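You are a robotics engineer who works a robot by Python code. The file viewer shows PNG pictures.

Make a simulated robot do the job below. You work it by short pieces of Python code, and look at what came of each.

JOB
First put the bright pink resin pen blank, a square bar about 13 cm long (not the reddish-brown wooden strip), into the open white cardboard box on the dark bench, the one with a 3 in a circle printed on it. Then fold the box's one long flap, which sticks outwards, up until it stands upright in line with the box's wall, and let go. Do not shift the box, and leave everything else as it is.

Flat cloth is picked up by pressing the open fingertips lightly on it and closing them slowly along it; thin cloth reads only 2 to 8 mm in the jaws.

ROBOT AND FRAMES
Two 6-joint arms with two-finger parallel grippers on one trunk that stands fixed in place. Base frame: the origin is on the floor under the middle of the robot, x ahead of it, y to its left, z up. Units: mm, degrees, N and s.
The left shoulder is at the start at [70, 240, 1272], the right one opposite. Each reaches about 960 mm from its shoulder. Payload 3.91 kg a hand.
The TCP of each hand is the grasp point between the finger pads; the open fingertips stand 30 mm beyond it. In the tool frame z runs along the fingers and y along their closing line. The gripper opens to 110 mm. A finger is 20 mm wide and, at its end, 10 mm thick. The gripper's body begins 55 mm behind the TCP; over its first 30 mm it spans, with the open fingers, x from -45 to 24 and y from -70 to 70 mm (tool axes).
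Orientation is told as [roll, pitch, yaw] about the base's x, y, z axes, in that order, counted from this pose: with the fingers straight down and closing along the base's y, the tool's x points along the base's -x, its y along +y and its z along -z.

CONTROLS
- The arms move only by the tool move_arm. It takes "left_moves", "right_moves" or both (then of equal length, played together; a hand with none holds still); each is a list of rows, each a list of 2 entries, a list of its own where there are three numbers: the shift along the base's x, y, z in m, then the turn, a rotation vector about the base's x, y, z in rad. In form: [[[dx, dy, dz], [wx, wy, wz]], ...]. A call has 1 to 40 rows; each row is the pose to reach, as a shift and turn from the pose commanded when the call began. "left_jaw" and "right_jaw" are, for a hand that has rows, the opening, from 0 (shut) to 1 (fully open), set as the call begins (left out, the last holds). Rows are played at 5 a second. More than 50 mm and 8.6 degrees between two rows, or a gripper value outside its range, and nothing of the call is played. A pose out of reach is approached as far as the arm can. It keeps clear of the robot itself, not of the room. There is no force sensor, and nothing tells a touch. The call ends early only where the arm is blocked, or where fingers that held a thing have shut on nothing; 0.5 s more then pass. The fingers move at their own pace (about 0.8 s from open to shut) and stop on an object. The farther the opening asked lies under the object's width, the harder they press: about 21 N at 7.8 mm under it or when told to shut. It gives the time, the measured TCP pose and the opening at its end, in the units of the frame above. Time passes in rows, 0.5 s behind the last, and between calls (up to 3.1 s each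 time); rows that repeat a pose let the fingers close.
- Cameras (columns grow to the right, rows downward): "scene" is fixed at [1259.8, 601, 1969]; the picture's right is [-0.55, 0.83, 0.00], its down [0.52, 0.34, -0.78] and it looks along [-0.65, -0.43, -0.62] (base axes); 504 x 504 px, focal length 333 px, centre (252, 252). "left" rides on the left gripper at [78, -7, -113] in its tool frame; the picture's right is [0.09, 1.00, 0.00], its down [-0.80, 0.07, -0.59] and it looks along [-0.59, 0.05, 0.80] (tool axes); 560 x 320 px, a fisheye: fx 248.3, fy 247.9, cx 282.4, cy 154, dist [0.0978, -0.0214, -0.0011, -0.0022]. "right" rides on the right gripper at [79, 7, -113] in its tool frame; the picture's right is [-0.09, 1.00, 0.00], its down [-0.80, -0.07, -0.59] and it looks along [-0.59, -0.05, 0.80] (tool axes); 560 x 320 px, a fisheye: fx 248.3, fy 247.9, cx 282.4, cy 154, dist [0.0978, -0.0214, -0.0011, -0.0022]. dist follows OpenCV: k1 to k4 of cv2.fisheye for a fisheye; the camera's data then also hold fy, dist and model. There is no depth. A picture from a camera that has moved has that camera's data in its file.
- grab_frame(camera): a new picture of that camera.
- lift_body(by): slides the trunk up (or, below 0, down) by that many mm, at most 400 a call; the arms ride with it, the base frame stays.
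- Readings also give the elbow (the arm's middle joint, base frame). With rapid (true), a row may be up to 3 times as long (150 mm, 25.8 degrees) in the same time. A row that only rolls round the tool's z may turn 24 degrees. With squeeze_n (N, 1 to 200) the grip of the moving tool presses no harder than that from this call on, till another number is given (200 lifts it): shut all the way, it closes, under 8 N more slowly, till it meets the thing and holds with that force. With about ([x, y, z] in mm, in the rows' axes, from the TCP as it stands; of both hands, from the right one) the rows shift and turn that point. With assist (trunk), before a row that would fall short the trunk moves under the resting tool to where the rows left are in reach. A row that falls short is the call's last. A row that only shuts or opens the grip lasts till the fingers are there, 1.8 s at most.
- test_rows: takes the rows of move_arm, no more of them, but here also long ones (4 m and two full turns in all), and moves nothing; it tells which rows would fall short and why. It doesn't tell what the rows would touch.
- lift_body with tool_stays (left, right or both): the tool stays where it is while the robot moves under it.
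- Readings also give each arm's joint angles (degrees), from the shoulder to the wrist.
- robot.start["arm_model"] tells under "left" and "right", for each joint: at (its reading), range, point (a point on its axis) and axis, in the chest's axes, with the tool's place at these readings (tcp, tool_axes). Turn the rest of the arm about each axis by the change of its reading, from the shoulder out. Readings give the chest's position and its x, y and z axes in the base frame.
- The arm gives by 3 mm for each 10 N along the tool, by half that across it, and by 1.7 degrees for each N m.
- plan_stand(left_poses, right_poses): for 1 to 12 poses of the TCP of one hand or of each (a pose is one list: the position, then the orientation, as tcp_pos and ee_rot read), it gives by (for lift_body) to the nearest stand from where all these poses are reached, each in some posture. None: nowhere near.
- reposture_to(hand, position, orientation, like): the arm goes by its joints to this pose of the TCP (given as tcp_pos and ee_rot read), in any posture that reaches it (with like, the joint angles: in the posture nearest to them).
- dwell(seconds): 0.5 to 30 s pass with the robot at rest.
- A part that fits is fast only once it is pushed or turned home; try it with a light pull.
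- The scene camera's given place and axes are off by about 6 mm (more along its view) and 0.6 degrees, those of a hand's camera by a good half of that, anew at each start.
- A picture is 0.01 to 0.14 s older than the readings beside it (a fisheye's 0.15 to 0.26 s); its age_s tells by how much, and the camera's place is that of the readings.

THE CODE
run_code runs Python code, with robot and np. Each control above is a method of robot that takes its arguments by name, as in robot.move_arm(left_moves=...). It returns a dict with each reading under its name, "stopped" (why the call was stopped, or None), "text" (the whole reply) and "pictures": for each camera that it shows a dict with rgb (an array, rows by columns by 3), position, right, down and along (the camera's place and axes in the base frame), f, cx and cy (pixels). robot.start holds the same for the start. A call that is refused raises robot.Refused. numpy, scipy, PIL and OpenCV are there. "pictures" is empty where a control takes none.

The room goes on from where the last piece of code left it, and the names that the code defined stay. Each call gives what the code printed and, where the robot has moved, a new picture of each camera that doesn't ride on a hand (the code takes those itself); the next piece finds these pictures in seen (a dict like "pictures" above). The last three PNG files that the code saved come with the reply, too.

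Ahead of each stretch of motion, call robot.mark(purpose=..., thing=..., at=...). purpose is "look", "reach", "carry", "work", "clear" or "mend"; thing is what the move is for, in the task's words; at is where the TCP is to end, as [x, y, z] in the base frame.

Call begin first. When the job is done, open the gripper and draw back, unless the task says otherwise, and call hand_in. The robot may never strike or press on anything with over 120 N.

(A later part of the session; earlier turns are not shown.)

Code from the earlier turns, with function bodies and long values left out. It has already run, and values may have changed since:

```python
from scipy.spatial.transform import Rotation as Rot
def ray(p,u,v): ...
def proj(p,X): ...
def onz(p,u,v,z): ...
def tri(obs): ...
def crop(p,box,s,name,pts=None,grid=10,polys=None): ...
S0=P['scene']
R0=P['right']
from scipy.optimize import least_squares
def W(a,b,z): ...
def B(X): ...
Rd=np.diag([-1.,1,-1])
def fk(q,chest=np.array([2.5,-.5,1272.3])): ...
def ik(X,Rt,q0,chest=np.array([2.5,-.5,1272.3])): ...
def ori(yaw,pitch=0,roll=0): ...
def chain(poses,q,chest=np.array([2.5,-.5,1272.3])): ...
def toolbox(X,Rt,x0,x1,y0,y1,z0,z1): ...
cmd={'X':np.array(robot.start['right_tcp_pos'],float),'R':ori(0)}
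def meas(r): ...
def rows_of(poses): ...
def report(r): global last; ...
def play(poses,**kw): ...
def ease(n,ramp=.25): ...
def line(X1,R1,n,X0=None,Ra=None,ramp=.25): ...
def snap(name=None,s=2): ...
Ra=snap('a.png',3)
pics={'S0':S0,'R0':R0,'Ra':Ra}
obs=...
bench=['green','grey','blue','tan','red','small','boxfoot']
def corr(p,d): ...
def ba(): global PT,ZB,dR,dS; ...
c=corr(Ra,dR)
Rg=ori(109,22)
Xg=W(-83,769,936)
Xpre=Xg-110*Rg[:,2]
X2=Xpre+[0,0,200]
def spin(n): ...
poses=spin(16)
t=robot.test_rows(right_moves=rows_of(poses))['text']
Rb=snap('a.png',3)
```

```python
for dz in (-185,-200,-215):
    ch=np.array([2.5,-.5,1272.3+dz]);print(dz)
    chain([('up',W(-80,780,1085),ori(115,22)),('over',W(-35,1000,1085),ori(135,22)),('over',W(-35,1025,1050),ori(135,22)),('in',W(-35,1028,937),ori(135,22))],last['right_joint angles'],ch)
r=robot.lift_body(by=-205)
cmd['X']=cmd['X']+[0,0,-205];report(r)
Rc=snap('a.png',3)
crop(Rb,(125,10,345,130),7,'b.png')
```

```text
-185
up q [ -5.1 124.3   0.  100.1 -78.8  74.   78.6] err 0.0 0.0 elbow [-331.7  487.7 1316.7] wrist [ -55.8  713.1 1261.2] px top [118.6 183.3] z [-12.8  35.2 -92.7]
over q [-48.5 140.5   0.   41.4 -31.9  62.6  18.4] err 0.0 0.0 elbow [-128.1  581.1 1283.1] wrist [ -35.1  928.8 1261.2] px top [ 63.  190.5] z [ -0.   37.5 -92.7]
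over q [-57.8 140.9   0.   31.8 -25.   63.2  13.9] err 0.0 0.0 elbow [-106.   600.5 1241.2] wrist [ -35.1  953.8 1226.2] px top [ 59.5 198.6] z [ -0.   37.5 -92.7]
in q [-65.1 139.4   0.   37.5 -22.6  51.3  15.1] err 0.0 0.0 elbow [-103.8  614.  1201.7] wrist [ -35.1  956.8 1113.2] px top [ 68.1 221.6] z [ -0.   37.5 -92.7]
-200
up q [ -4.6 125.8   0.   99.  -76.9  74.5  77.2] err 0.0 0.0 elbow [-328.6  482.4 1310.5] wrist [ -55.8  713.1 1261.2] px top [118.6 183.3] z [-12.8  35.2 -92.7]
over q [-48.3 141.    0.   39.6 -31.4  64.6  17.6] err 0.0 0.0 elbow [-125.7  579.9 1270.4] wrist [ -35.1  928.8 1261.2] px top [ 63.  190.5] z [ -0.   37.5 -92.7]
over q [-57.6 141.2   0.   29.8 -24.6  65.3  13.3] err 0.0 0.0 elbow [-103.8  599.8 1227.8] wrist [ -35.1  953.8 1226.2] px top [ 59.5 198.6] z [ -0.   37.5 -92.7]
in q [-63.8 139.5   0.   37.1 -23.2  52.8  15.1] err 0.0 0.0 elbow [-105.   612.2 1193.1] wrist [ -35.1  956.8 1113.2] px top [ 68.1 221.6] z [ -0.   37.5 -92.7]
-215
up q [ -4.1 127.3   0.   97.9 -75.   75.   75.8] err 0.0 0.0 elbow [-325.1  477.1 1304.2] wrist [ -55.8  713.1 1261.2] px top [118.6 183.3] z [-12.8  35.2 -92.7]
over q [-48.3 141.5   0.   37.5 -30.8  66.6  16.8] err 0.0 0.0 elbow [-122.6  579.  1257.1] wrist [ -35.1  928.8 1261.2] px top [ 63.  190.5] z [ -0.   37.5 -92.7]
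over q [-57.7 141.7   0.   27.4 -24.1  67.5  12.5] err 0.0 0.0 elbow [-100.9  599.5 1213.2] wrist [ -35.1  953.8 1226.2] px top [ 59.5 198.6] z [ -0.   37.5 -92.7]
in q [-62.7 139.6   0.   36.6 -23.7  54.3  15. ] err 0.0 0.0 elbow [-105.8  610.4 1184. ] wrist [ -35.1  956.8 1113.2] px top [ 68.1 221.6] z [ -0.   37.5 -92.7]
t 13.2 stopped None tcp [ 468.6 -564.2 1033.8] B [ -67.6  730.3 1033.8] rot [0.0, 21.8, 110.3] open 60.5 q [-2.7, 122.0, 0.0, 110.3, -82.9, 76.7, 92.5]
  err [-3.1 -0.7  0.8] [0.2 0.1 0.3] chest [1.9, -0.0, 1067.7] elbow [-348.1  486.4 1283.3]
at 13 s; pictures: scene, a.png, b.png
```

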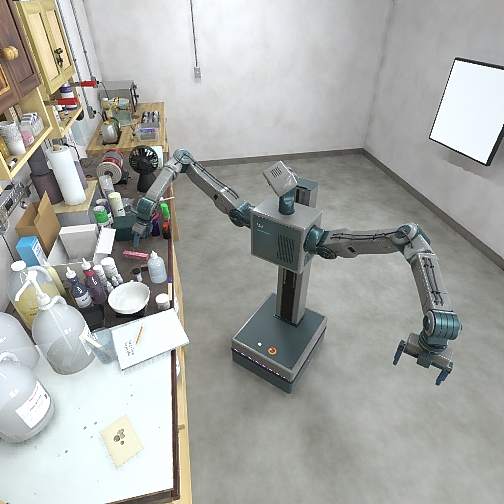

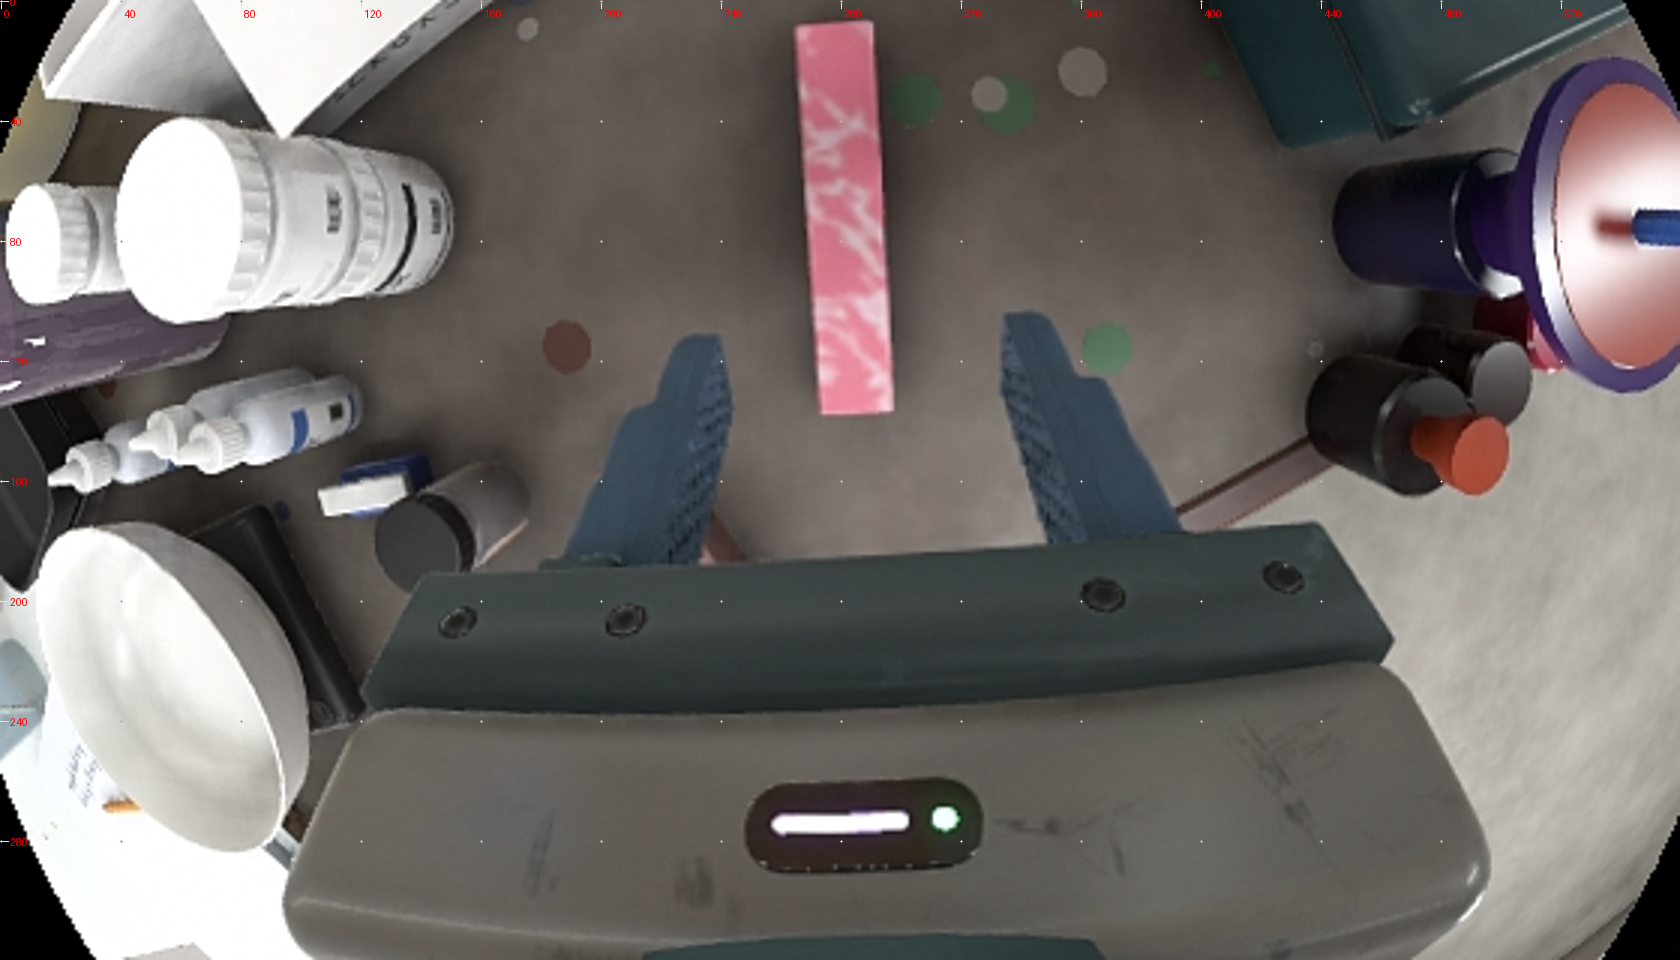

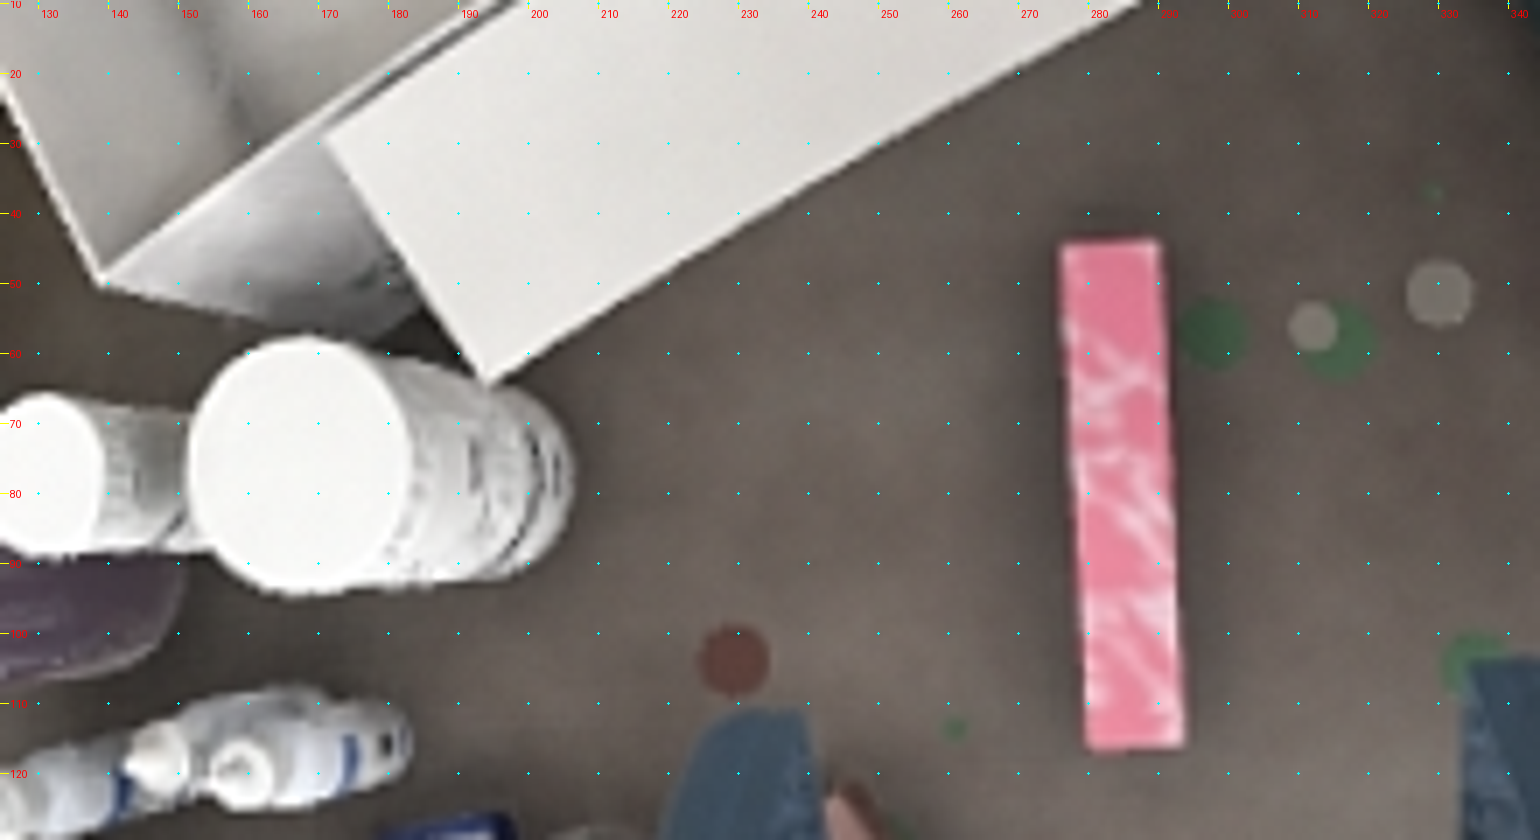

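```python
pics['Rb']=Rb;pics['Rc']=Rc
def add(k,d,s=None):
    for n,uv in d.items():
        if s: uv=(uv[0]/s-.5,uv[1]/s-.5)
        obs.setdefault(n,{})[k]=uv
add('Rb',{'grey':(330.2,51.4),'red':(229.3,103.8),'grey2':(312.1,56.1),'blank_f2':(276,44.3),'blank_f1':(290.2,43.5),'blank_n2':(279.8,116.6),'blank_n1':(293.8,116.2),'fo_near':(193.9,64.7),'fh_near':(170.6,29.3),'rim_fn':(138.6,50.6),'can':(167.2,75.8),'sander':(431.8,77.6)})
add('Rc',{'grey':(1082.5,71.5),'red':(567,346.5),'green':(1107.5,346.5),'grey2':(989,94),'small':(527,28),'blank_f2':(795,26.5),'blank_f1':(873,20.5),'blank_n2':(819.5,414.5),'blank_n1':(894,411),'fo_near':(284,139),'rim_fn':(45,96)},3)
add('Ra',{'grey2':(274.4,21.1)});bench.append('grey2')
ba()
c=corr(Rc,dR)
cs=np.array([PT[k] for k in('blank_f1','blank_f2','blank_n2','blank_n1')]);ctr=cs.mean(0);d=(cs[0]+cs[1]-cs[2]-cs[3])/2
print('blank',ctr,B(ctr),np.linalg.norm(d),np.degrees(np.arctan2(d[1],d[0])),np.linalg.norm(cs[0]-cs[1]),np.linalg.norm(cs[2]-cs[3]))
X,Rt=meas(last)
crop(c,(200,0,380,190),6,'a.png',pts=list(cs),polys=toolbox(X,Rt,-10,10,30.2,40.2,0,30)+toolbox(X,Rt,-10,10,-40.2,-30.2,0,30))
```

```text
dS [0.83, 0.59, -11.34, 0.16, 0.26, 0.03] dR [-6.48, 0.96, -7.11, -0.57, 0.54, -0.41] bench 904.1142314700467 3.04085198458827
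green B [-148.1  691.1  904.2] sd [0.7 0.9 3.1] res [0.3, 0.3, 0.2]
grey B [-185.4  784.8  904.2] sd [0.5 1.2 3.1] res [0.1, 0.1, 0.1, 0.6, 0.2]
blue B [-173.2  894.3  904.1] sd [1.1 1.8 3.1] res [0.7, 0.1, 0.2]
tan B [-243.8  953.1  904.1] sd [1.2 2.4 3.1] res [0.4, 0.4]
red B [ 30.4 789.7 904. ] sd [1.1 0.9 3.1] res [0.6, 0.2, 0.7, 0.4]
small B [-17.9 902.3 904.1] sd [1.3 1.3 3.1] res [0.2, 0.2, 0.1]
boxfoot B [-209.1  921.5  904.1] sd [1.2 2.1 3.1] res [0.3, 0.3]
sander B [-273.4  682.3 1043.4] sd [0.7 1.1 3. ] res [0.1, 0.3, 0.2, 0.1]
fo_far B [-185.   857.9 1022.8] sd [1.1 2.3 3.5] res [0.1, 0.1, 0.1]
fh_far B [-184.5  920.2 1036.1] sd [1.6 2.8 3.6] res [0.3, 0.4, 0.5]
fo_near B [  20.9  860.  1019.6] sd [1.1 1.1 2.5] res [0.5, 0.3, 0.4, 0.1]
fh_near B [  20.6  920.2 1035.9] sd [1.4 1.3 2.9] res [0.4, 0.1, 0.1]
rim_ff B [-209.5  922.6 1038.1] sd [1.5 3.  3.5] res [0.4, 0.2, 0.2]
rim_fn B [  80.4  923.5 1036.2] sd [1.3 1.2 2.1] res [0.4, 0.1, 0.3, 0.1]
rim_bf B [-209.5 1123.1 1036.7] sd [4.7 7.7 5.8] res [0.3, 0.4]
in_ff B [-188.6  942.  1062.5] sd [1.4 2.7 3.3] res [0.2, 0.2, 0.1]
in_fn B [-131.1  942.  1063.1] sd [1.8 3.4 3.8] res [0.4, 0.2]
in_bn B [-129.2 1100.1 1065.8] sd [2.1 3.7 3.6] res [0.3, 0.2]
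in_bf B [-190.2 1103.9 1063. ] sd [1.9 3.4 3.5] res [0.1, 0.6, 0.6]
blank_f1 B [-123.8  828.6  927.4] sd [0.6 1.4 3.8] res [0.2, 0.1, 0.4, 0.1]
blank_f2 B [-101.   839.3  927.9] sd [0.8 1.4 4. ] res [0.4, 0.5, 0.4, 0.3]
can B [  68.6  871.1 1013.1] sd [2.9 1.4 6.2] res [1.4, 1.1, 0.5]
grey2 B [-150.8  792.4  904.1] sd [0.6 1.2 3.1] res [0.5, 0.1, 0.1]
blank_n2 B [-44.1 722.1 922.2] sd [ 0.8  2.7 13.1] res [0.6, 0.2]
blank_n1 B [-67.3 710.6 921.7] sd [ 1.3  2.3 13.2] res [0.6, 0.2]
blank [ 488.7 -607.5  924.8] [-84.  775.1 924.8] 130.7179991761758 -70.73884888684734 25.184259129648485 25.92452175698967
at 13 s; pictures: a.png
```

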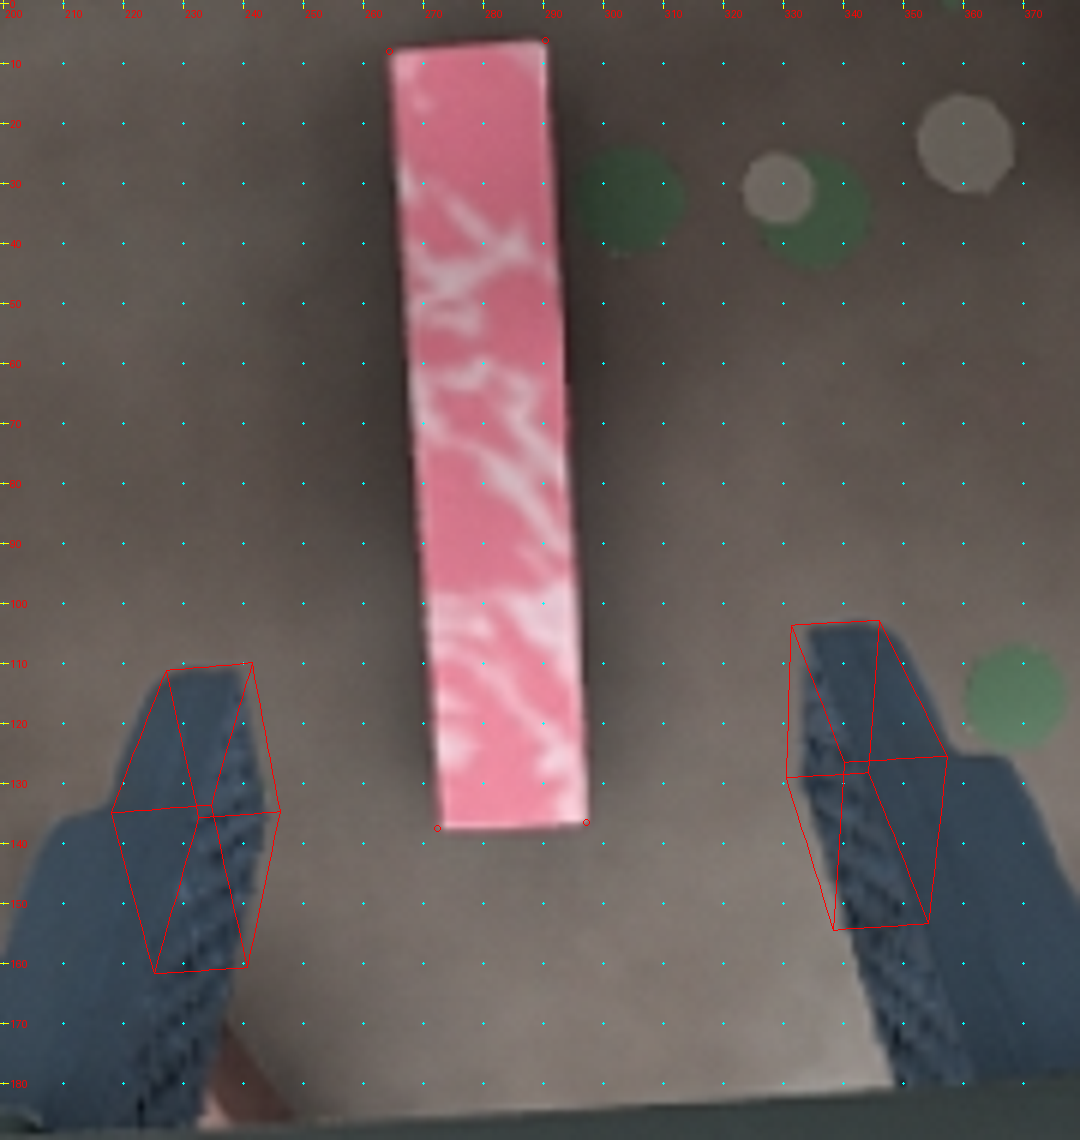

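```python
Xc,Rtc=meas(last)
ftips=[((10,-30.25,30),(239.3,110.8)),((10,30.25,30),(333.8,103.6)),((-10,-30.25,30),(243.7,135)),((-10,30.25,30),(333.2,129)),((10,55,30),(371,102.5)),((-10,55,30),(368.2,127.5))]
def ba(show=None):
    global dS,dR,PT,ZB,CC
    names=list(obs);hk=[k for k in pics if k[0]=='R'];m=13+6*len(hk)
    x0=np.r_[np.zeros(12),900,np.zeros(6*len(hk)),np.concatenate([tri([(pics[k],*uv) for k,uv in obs[n].items()])[0] for n in names])]
    def cams(x): return {k:(corr(p,x[:6]) if k[0]=='S' else corr(p,x[6:12]+x[13+6*hk.index(k):19+6*hk.index(k)])) for k,p in pics.items()}
    def f(x):
        C=cams(x)
        r=list(x[:6]/[4,4,7,.4,.4,.4])+list(x[6:12]/[2.5,2.5,3.5,.25,.25,.25])+list(x[13:m]/np.tile([.7,.7,.7,.1,.1,.1],len(hk)))
        cf=corr(Rc,x[6:12])
        for t,uv in ftips: r+=list((proj(cf,Xc+Rtc@np.array(t))-uv)/1.)
        Xs={}
        for i,n in enumerate(names):
            X=Xs[n]=x[m+3*i:m+3+3*i]
            for k,uv in obs[n].items(): r+=list((proj(C[k],X)-uv)/.4)
            if n in bench:r.append((X[2]-x[12])/.5)
        for n in ('blank_f2','blank_n1','blank_n2'): r.append((Xs[n][2]-Xs['blank_f1'][2])/.3)
        for n in ('rim_ff','rim_bf'): r.append((Xs[n][2]-Xs['rim_fn'][2])/.5)
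        r.append((Xs['fo_far'][2]-Xs['fo_near'][2])/.5);r.append((Xs['fh_far'][2]-Xs['fh_near'][2])/.5)
        return np.array(r)
    s=least_squares(f,x0,loss='soft_l1',f_scale=2);x=s.x;dS,dR,ZB=x[:6],x[6:12],x[12];CC=cams(x)
    sd=np.sqrt(np.diag(np.linalg.inv(s.jac.T@s.jac)))
    print('dS',dS.round(2).tolist(),'dR',dR.round(2).tolist(),'bench',ZB,sd[12]);PT={}
    for i,n in enumerate(names):
        X=PT[n]=x[m+3*i:m+3+3*i]
        if show is None or any(n.startswith(t) for t in show):
            print(n,'B',B(X),'sd',sd[m+3*i:m+3+3*i],'res',[round(float(np.linalg.norm(proj(CC[k],X)-uv)),1) for k,uv in obs[n].items()])
ba()
cs=np.array([PT[k] for k in('blank_f1','blank_f2','blank_n2','blank_n1')]);ctr=cs.mean(0);d=(cs[0]+cs[1]-cs[2]-cs[3])/2
print('blank',ctr,B(ctr),np.linalg.norm(d),np.degrees(np.arctan2(d[1],d[0])),np.linalg.norm(cs[0]-cs[1]),np.linalg.norm(cs[2]-cs[3]))
```

```text
dS [0.23, 0.24, -4.7, 0.0, 0.25, 0.06] dR [-5.61, 0.66, 0.19, -0.18, 0.3, -0.25] bench 897.911879116113 1.8348649442196976
green B [-147.8  692.2  898. ] sd [0.8 0.8 1.8] res [0.3, 0.2, 0.1]
grey B [-185.7  785.5  898. ] sd [0.7 1.  1.9] res [0.1, 0.2, 0.1, 0.3, 0.1]
blue B [-174.   894.6  897.8] sd [1.1 1.4 1.9] res [0.7, 0.0, 0.3]
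tan B [-244.4  952.6  897.9] sd [1.3 1.7 1.9] res [0.1, 0.1]
red B [ 29.8 791.2 897.9] sd [0.9 0.8 1.9] res [0.3, 0.3, 0.2, 0.1]
small B [-18.7 904.  897.9] sd [1.2 1.1 1.9] res [0.1, 0.3, 0.2]
boxfoot B [-209.8  921.3  897.9] sd [1.2 1.6 1.9] res [0.1, 0.1]
sander B [-272.2  682.7 1039.1] sd [0.8 1.  1.5] res [0.3, 0.2, 0.3, 0.2]
fo_far B [-185.6  858.8 1016.1] sd [1.1 1.3 1.6] res [0.2, 0.3, 0.2]
fh_far B [-184.7  919.3 1031. ] sd [1.3 1.7 1.8] res [0.2, 0.4, 0.4]
fo_near B [  18.9  859.5 1016. ] sd [1.1 0.8 1.5] res [0.1, 0.3, 0.3, 0.2]
fh_near B [  18.8  919.9 1031.1] sd [1.3 1.1 1.8] res [0.4, 0.3, 0.3]
rim_ff B [-209.9  922.4 1032.2] sd [1.2 1.6 1.5] res [0.4, 0.3, 0.3]
rim_fn B [  77.9  922.9 1032.1] sd [1.3 1.  1.5] res [0.6, 0.4, 0.1, 0.1]
rim_bf B [-210.1 1118.1 1032.1] sd [2.  2.4 1.5] res [0.1, 0.1]
in_ff B [-189.1  941.2 1056.9] sd [1.4 2.1 2.1] res [0.2, 0.2, 0.1]
in_fn B [-132.4  941.9 1057.1] sd [1.5 2.5 2.5] res [0.4, 0.2]
in_bn B [-131.5 1100.2 1058.2] sd [1.8 2.7 2.4] res [0.1, 0.1]
in_bf B [-191.8 1103.4 1056.1] sd [1.8 2.6 2.2] res [0.2, 0.3, 0.2]
blank_f1 B [-124.3  829.1  922.1] sd [0.7 1.  2.2] res [0.1, 0.1, 0.1, 0.1]
blank_f2 B [-101.6  840.1  922.1] sd [0.8 1.  2.2] res [0.5, 0.5, 0.2, 0.2]
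can B [  66.3  870.4 1009.9] sd [1.5 1.  2.5] res [0.9, 0.8, 0.5]
grey2 B [-151.2  793.2  897.9] sd [0.7 0.9 1.9] res [0.1, 0.1, 0.1]
blank_n2 B [-45.1 724.1 922.1] sd [0.7 0.8 2.2] res [0.1, 0.1]
blank_n1 B [-67.8 712.9 922.1] sd [0.7 0.8 2.2] res [0.3, 0.1]
blank [ 489.2 -609.   922.1] [-84.7 776.5 922.1] 129.15292465068842 -70.94718902971084 25.12457650089051 25.27144797224518
at 13 s; pictures: none, as the robot has not moved
```

```python
cmd['X']=cmd['X']+[-2.0,-.6,0]   # start reading's noise, from the mean of the readings since
u=d/np.linalg.norm(d);u[2]=0
Xg=ctr-6*u;Xg[2]=934;Rg=ori(109,22)
robot.mark(purpose='reach',thing='bright pink resin pen blank',at=Xg.round().tolist())
play(line(Xg,Rg,8,ramp=.35))
play([(Xg,Rg)],right_jaw=0)
Rd_=snap('a.png',3)
```

```text
t 15.3 stopped None tcp [ 486.3 -604.3  934.9] B [-83.4 771.2 934.9] rot [0.2, 21.7, 109.3] open 60.5 q [-13.1, 113.8, 0.0, 106.6, -93.8, 71.1, 94.5]
  err [-1.  -1.   0.9] [0.2 0.3 0.2] chest [1.9, -0.1, 1067.6] elbow [-347.   525.2 1223.1]
t 16.5 stopped None tcp [ 486.7 -604.   934.8] B [-82.9 771.2 934.8] rot [0.3, 22.0, 109.3] open 24.5 q [-13.4, 114.1, 0.0, 106.7, -93.9, 70.9, 94.8]
  err [-0.6 -0.7  0.8] [-0.1  0.3  0.2] chest [1.9, -0.0, 1067.6] elbow [-344.5  525.2 1225. ]
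at 17 s; pictures: scene, a.png
```

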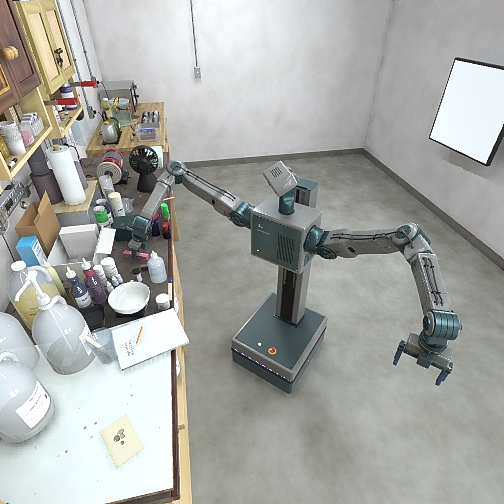

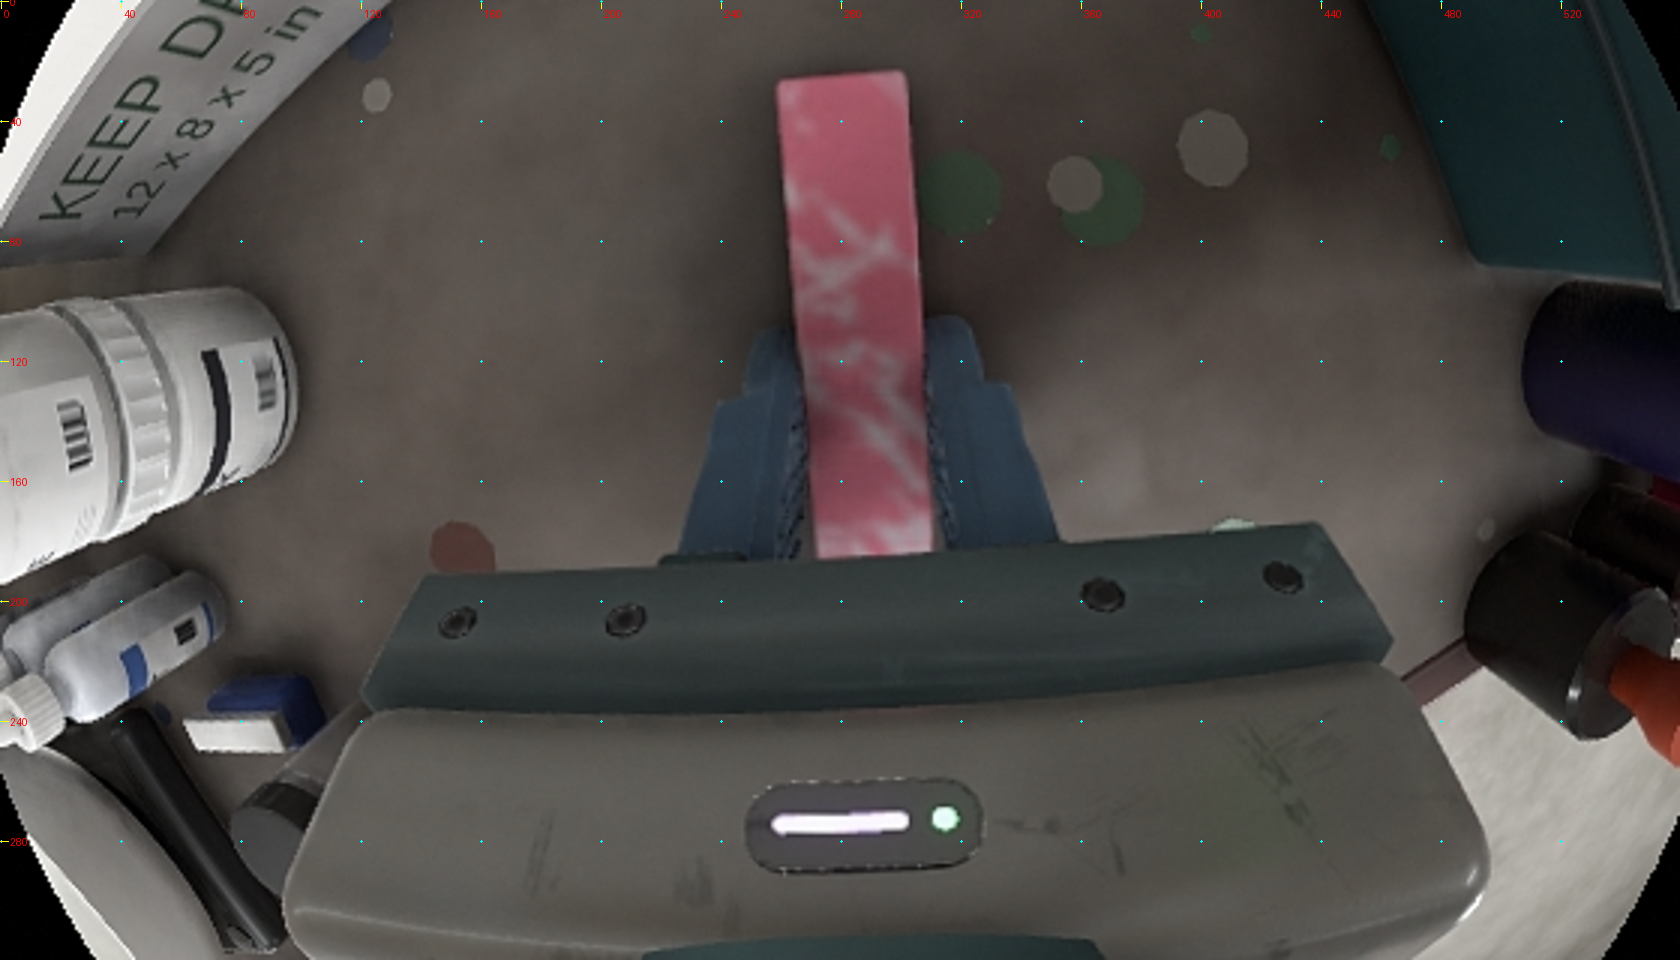

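```python
from scipy.interpolate import PchipInterpolator,CubicSpline
def path(wps,n,ramp=.25,wr=3.):
    # waypoints: a,b,z,yaw,pitch
    w=np.array(wps,float);dd=np.diff(w,axis=0)
    L=np.r_[0,np.cumsum(np.sqrt((dd[:,:3]**2).sum(1)+wr**2*(dd[:,3:]**2).sum(1)))]
    f=CubicSpline(L/L[-1],w,bc_type='natural');v=f(ease(n,ramp))
    return [(W(*r[:3]),ori(r[3],r[4])) for r in v],v
def check(poses,v):
    q=last['right_joint angles'];ch=np.array(last['chest position'])
    for (X,Rt),r in zip(poses,v):
        q,e=ik(X,Rt,q,ch);pts=fk(q,ch)[2];print(r,'q',q,'e %.1f'%e,'elbow',B(pts[3]))
    t=robot.test_rows(right_moves=rows_of(poses))['text'];print(t);return 'every row' in t
g=B(Xg)
poses,v=path([[*g,109,22],[-81,765,1020,111,22],[-74,790,1086,117,22],[-56,875,1106,128,22],[-36,980,1098,135,22],[-30,1020,1062,135,22]],20)
assert check(poses,v)
robot.mark(purpose='carry',thing='bright pink resin pen blank',at=W(-30,1029,938).round().tolist())
play(poses)
Re=snap('a.png',3)
```

```text
[-82.1 770.7 936.7 109.   22. ] q [-14.4 115.4   0.  106.5 -92.9  69.7  95.2] e 0.0 elbow [-338.4  525.4 1233.8]
[-82.1 769.4 944.9 109.1  22. ] q [-13.2 115.5   0.  106.6 -92.4  70.6  94.7] e 0.0 elbow [-340.3  522.9 1235.8]
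[-82.2 767.4 958.6 109.3  22. ] q [-11.5 115.9   0.  106.7 -91.4  71.9  93.8] e 0.0 elbow [-342.9  518.8 1239.7]
[-82.1 765.2 977.9 109.6  22. ] q [ -9.3 116.7   0.  106.5 -89.7  73.4  92.3] e 0.0 elbow [-345.   512.9 1247. ]
[ -81.6  764.2 1003.   110.3   22. ] q [ -7.1 118.4   0.  105.9 -87.   74.6  90. ] e 0.0 elbow [-344.9  505.1 1259.5]
[ -80.4  766.5 1031.6  111.6   22. ] q [ -5.6 121.1   0.  104.2 -83.4  74.8  86.2] e 0.0 elbow [-340.6  495.9 1277.1]
[ -78.1  773.6 1059.4  113.7   22. ] q [ -5.2 124.2   0.  101.3 -79.4  74.2  81.1] e 0.0 elbow [-332.   487.6 1296. ]
[ -74.9  786.3 1082.1  116.3   22. ] q [ -6.1 127.2   0.   97.5 -75.3  72.7  75. ] e 0.0 elbow [-319.3  482.7 1312.6]
[ -70.5  805.3 1096.1  119.4   22. ] q [ -8.5 129.6   0.   92.9 -71.5  70.5  68.2] e 0.0 elbow [-303.1  483.6 1324. ]
[ -65.4  829.5 1102.6  122.8   22. ] q [-12.1 131.6   0.   87.6 -67.5  67.9  60.9] e 0.0 elbow [-283.6  489.7 1330.6]
[ -59.7  856.9 1105.   126.1   22. ] q [-16.6 133.5   0.   81.5 -62.8  65.3  53.2] e 0.0 elbow [-261.   499.7 1333.3]
[ -53.9  885.6 1106.7  129.    22. ] q [-21.6 135.4   0.   74.6 -57.3  63.4  45.1] e 0.0 elbow [-235.7  511.7 1332.4]
[ -48.2  914.1 1108.8  131.5   22. ] q [-27.  137.2   0.   67.  -51.1  62.6  37.1] e 0.0 elbow [-208.9  525.2 1327.4]
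[ -42.9  941.5 1108.6  133.4   22. ] q [-32.8 138.8   0.   58.9 -44.9  62.8  29.8] e 0.0 elbow [-181.9  540.  1317.1]
[ -38.2  967.  1103.7  134.6   22. ] q [-39.  140.1   0.   50.5 -38.9  63.6  23.6] e 0.0 elbow [-156.2  555.8 1300.6]
[ -34.8  987.7 1093.1  135.1   22. ] q [-44.8 140.9   0.   43.3 -33.9  64.5  19.4] e 0.0 elbow [-135.3  570.3 1280.5]
[ -32.5 1002.3 1080.7  135.2   22. ] q [-49.5 141.4   0.   37.8 -30.3  65.2  16.8] e 0.0 elbow [-120.6  581.3 1261.6]
[ -31.1 1012.2 1070.5  135.1   22. ] q [-53.1 141.7   0.   33.6 -27.6  65.8  15.1] e 0.0 elbow [-110.4  589.2 1245.9]
[ -30.3 1018.1 1064.1  135.    22. ] q [-55.5 141.8   0.   30.8 -25.8  66.4  14.1] e 0.0 elbow [-104.2  593.9 1235.1]
[ -30. 1020. 1062.  135.   22.] q [-56.3 141.9   0.   29.8 -25.2  66.7  13.7] e 0.0 elbow [-102.1  595.5 1231.2]
every row is in reach
t 21.6 stopped None tcp [ 699.8 -741.3 1062.1] B [ -29.3 1019.  1062.1] rot [-0.2, 21.9, 135.1] open 24.5 q [-54.9, 141.6, 0.0, 31.1, -25.7, 66.4, 13.8]
  err [-0.2  1.2  0.1] [ 0.2 -0.1  0.2] chest [4.2, 0.4, 1067.4] elbow [-108.6  595.7 1235.2]
at 22 s; pictures: scene, a.png
```

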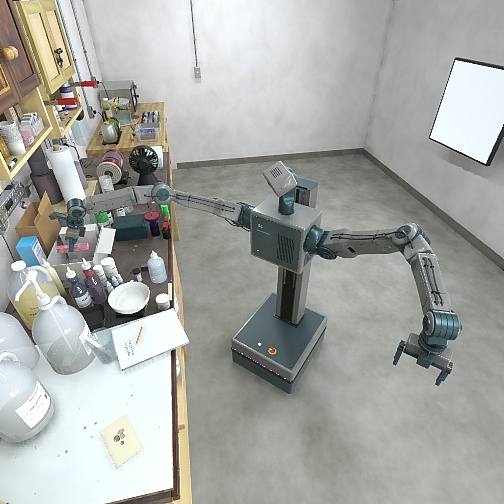

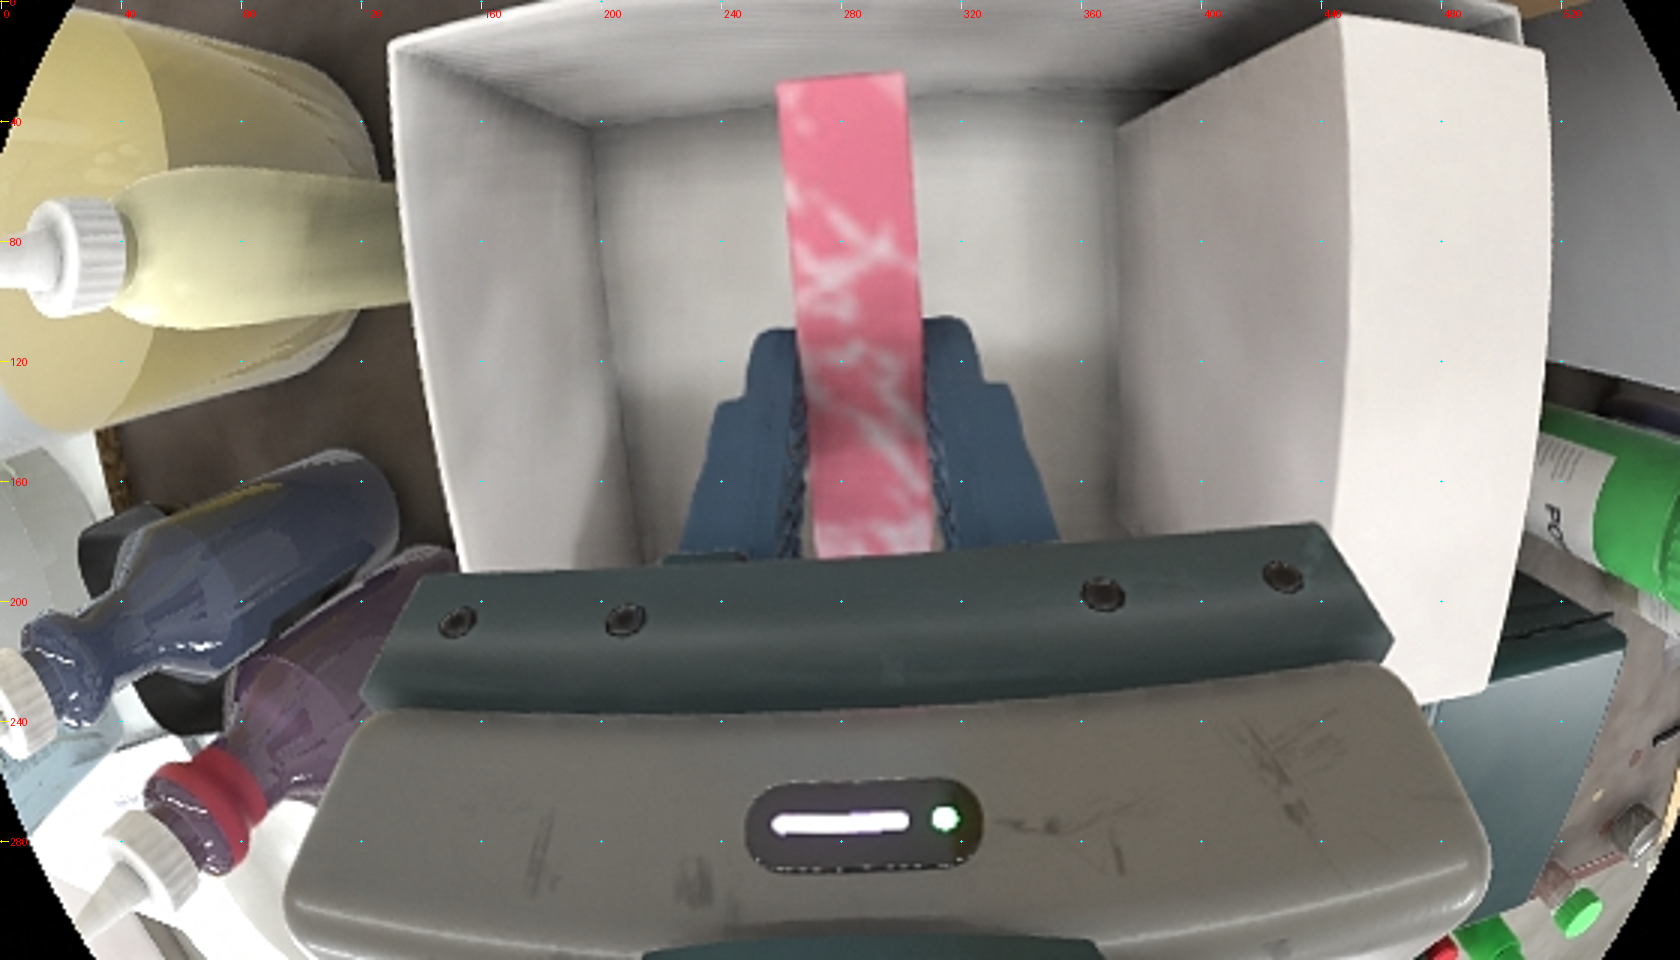

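```python
pics['Re']=Re;pics['Rd']=Rd_
add('Rd',{'grey':(1213,148),'grey2':(1075,184),'small':(377,95)},3)
add('Re',{'rim_bn':(388,45),'in_bn':(1339,13),'in_bf':(1545,50),'in_ff':(1486,689),'floor_bn':(592,129)},3)
add('Ra',{'rim_bn':(422.9,122),'floor_bn':(405.5,85)})
ba(['rim','in_','floor','f','box'])
c=CC['Re'];print('carton foot',B(onz(c,1117/3-.5,128/3-.5,ZB+3)))
def boxpolys(z0=898,z1=1032,a0=-210,a1=78,b0=922,b1=1120):
    L=[[W(a0,b0,z),W(a1,b0,z),W(a1,b1,z),W(a0,b1,z),W(a0,b0,z)] for z in (z0,z1)]
    return L+[[W(a,b,z0),W(a,b,z1)] for a in (a0,a1) for b in (b0,b1)]
crop(c,(100,0,540,260),3,'a.png',polys=boxpolys(),grid=40)
crop(corr(seen['scene'],dS),(30,175,180,300),8,'b.png',polys=boxpolys(),grid=40)
```

```text
dS [0.06, 0.51, -5.27, -0.01, 0.26, 0.03] dR [-5.55, 0.8, 0.31, -0.12, 0.31, -0.28] bench 896.668206798353 1.3540792593377198
boxfoot B [-209.5  921.8  896.7] sd [1.1 1.3 1.4] res [0.1, 0.1]
fo_far B [-185.2  859.1 1015.4] sd [0.9 1.2 1.4] res [0.2, 0.3, 0.2]
fh_far B [-184.3  919.6 1030.2] sd [1.1 1.5 1.6] res [0.2, 0.4, 0.4]
fo_near B [  19.5  859.5 1015.3] sd [0.9 0.6 1.3] res [0.1, 0.3, 0.3, 0.2]
fh_near B [  19.5  920.1 1030.3] sd [1.  0.9 1.5] res [0.4, 0.3, 0.3]
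rim_ff B [-209.4  922.6 1031.5] sd [1.1 1.4 1.3] res [0.4, 0.2, 0.3]
rim_fn B [  78.7  923.1 1031.5] sd [1.1 0.8 1.3] res [0.6, 0.4, 0.1, 0.1]
rim_bf B [-209.4 1118.2 1031.4] sd [1.8 2.2 1.4] res [0.1, 0.1]
in_ff B [-189.   941.6 1056.6] sd [0.9 0.8 1.2] res [0.4, 0.2, 0.4, 0.2]
in_fn B [-131.8  942.2 1056.3] sd [1.3 2.3 2.4] res [0.5, 0.2]
in_bn B [-130.  1101.2 1056.2] sd [0.9 1.4 1.8] res [0.3, 0.5, 0.1]
in_bf B [-190.6 1101.4 1056.3] sd [1.  1.2 1.4] res [0.5, 0.3, 0.3, 0.1]
rim_bn B [  78.4 1118.7 1033.9] sd [1.5 1.  1.8] res [0.0, 0.1]
floor_bn B [  75.3 1118.3  901.6] sd [1.4 1.1 2.4] res [0.1, 0.1]
carton foot [-132.2 1102.8  899.7]
at 22 s; pictures: a.png, b.png
```

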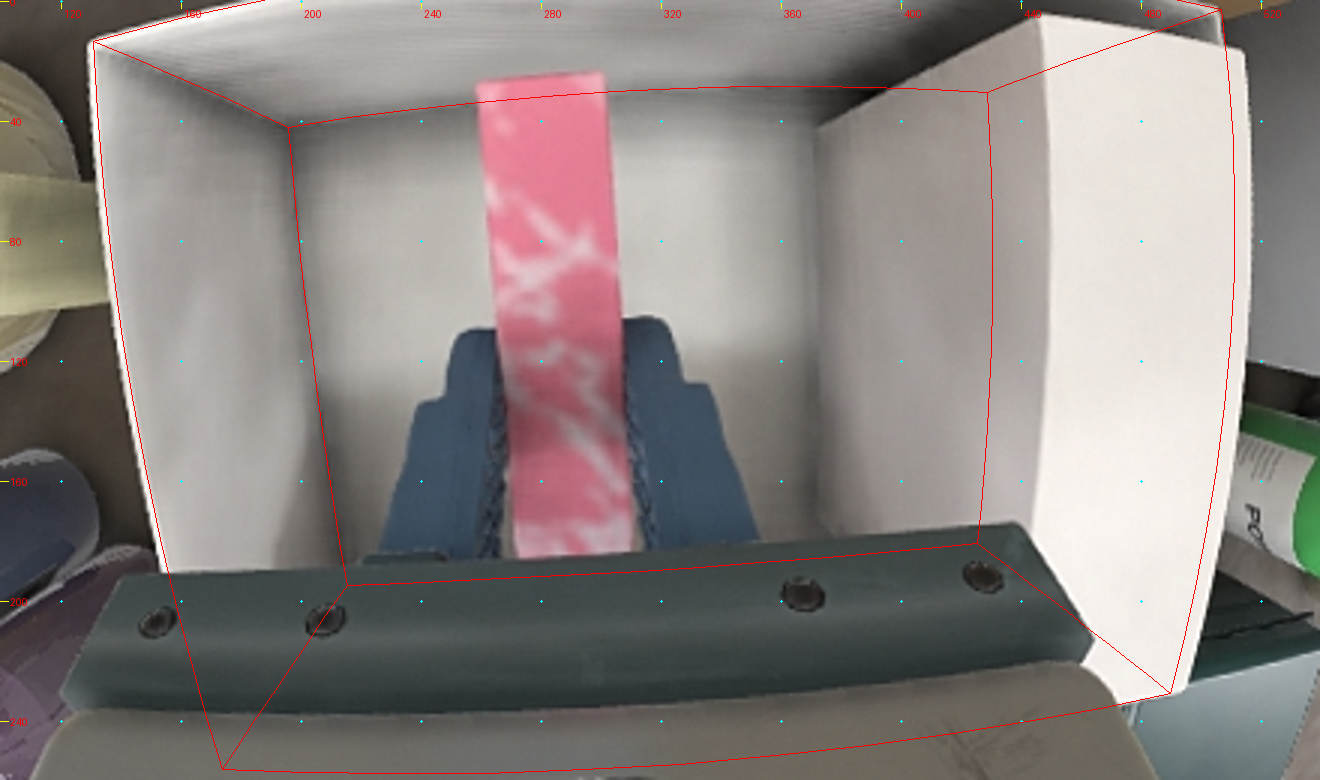

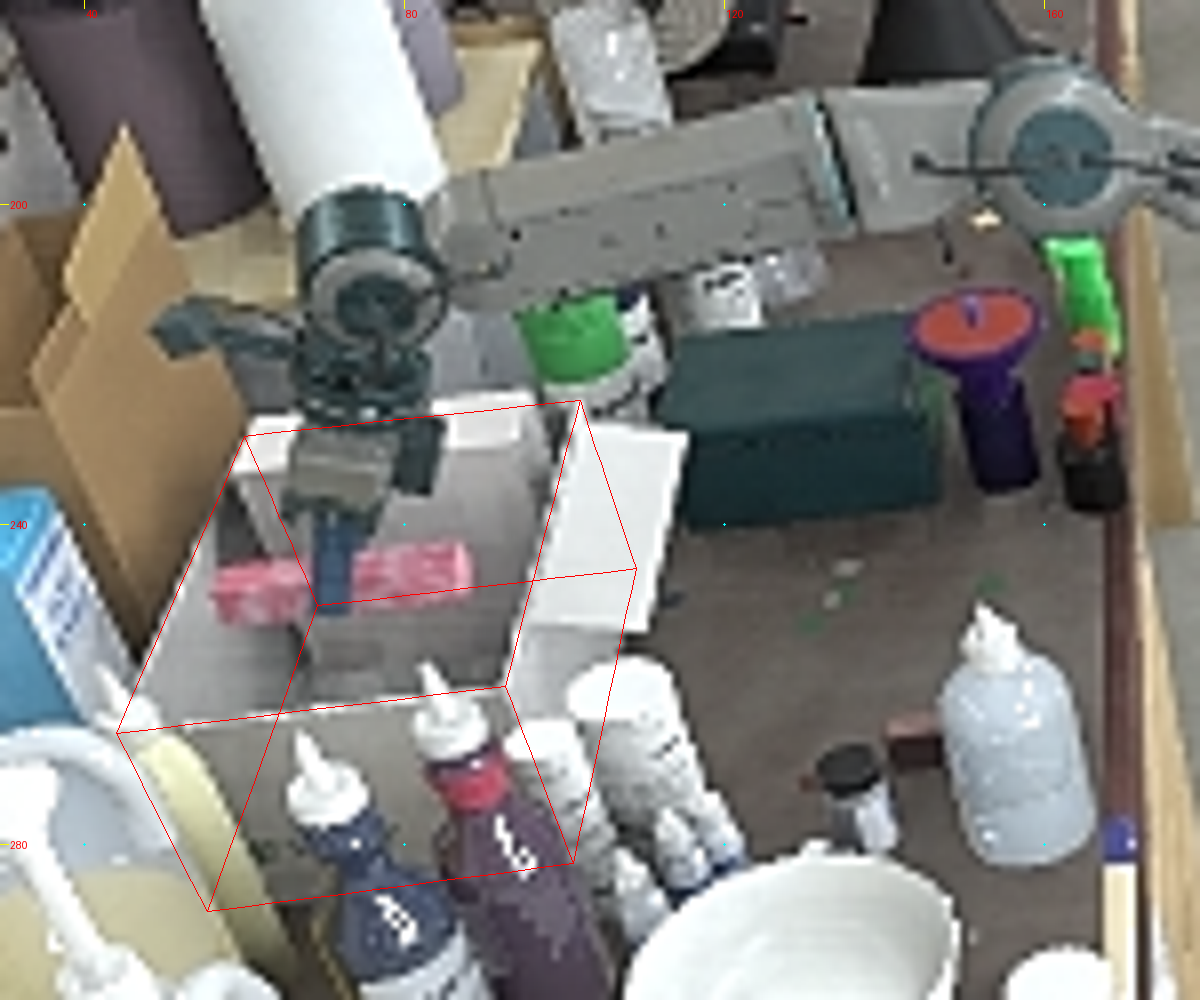

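```python
Xp=W(-30,1031,937.5);Rp=ori(135,22)
poses=line(Xp,Rp,10,ramp=.4)
assert check(poses,[B(p[0]) for p in poses])
robot.mark(purpose='carry',thing='bright pink resin pen blank',at=Xp.round().tolist())
play(poses)
Rf=snap()
crop(corr(Rf,dR),(0,0,560,320),3,'a.png',polys=boxpolys(900,1032,-207,76,925,1118),grid=40)
crop(robot.grab_frame(camera='scene')['pictures']['scene'],(30,175,180,300),8,'b.png',grid=40)
```

```text
[ -30.  1020.2 1059.4] q [-55.7 141.6   0.   31.1 -25.8  65.9  14.1] e 0.0 elbow [-103.4  595.9 1233.5]
[ -30.  1020.9 1051.6] q [-55.9 141.4   0.   31.8 -25.9  65.   14.3] e 0.0 elbow [-104.   596.8 1231.6]
[ -30.  1022.1 1038.6] q [-56.5 141.2   0.   32.8 -25.8  63.5  14.6] e 0.0 elbow [-104.6  598.3 1228.1]
[ -30.  1023.7 1020.4] q [-57.5 140.8   0.   33.9 -25.6  61.5  14.8] e 0.0 elbow [-105.   600.7 1222.5]
[ -30.  1025.5  999.7] q [-58.9 140.5   0.   34.8 -25.2  59.4  15. ] e 0.0 elbow [-104.5  603.6 1214.9]
[ -30.  1027.3  978.9] q [-60.5 140.2   0.   35.3 -24.5  57.5  15. ] e 0.0 elbow [-103.4  606.8 1206.3]
[ -30.  1028.9  960.8] q [-62.2 140.1   0.   35.5 -23.7  55.9  14.9] e 0.0 elbow [-101.8  609.6 1197.9]
[ -30.  1030.1  947.8] q [-63.4 140.    0.   35.5 -23.   54.8  14.8] e 0.0 elbow [-100.3  611.7 1191.4]
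[ -30.  1030.8  940.1] q [-64.2 140.    0.   35.4 -22.5  54.2  14.7] e 0.0 elbow [ -99.4  612.9 1187.3]
[ -30.  1031.   937.5] q [-64.5 140.    0.   35.4 -22.3  54.   14.6] e 0.0 elbow [ -99.   613.3 1185.9]
every row is in reach
t 24.1 stopped None tcp [ 707.1 -748.9  939. ] B [ -29.6 1029.5  939. ] rot [-0.2, 22.0, 135.0] open 24.5 q [-63.2, 139.7, 0.0, 36.8, -23.0, 53.4, 14.9]
  err [-0.7  1.3  1.5] [ 0.1 -0.1  0.1] chest [4.1, 0.6, 1067.4] elbow [-104.2  611.6 1191.1]
at 24 s; pictures: scene, a.png, b.png
```

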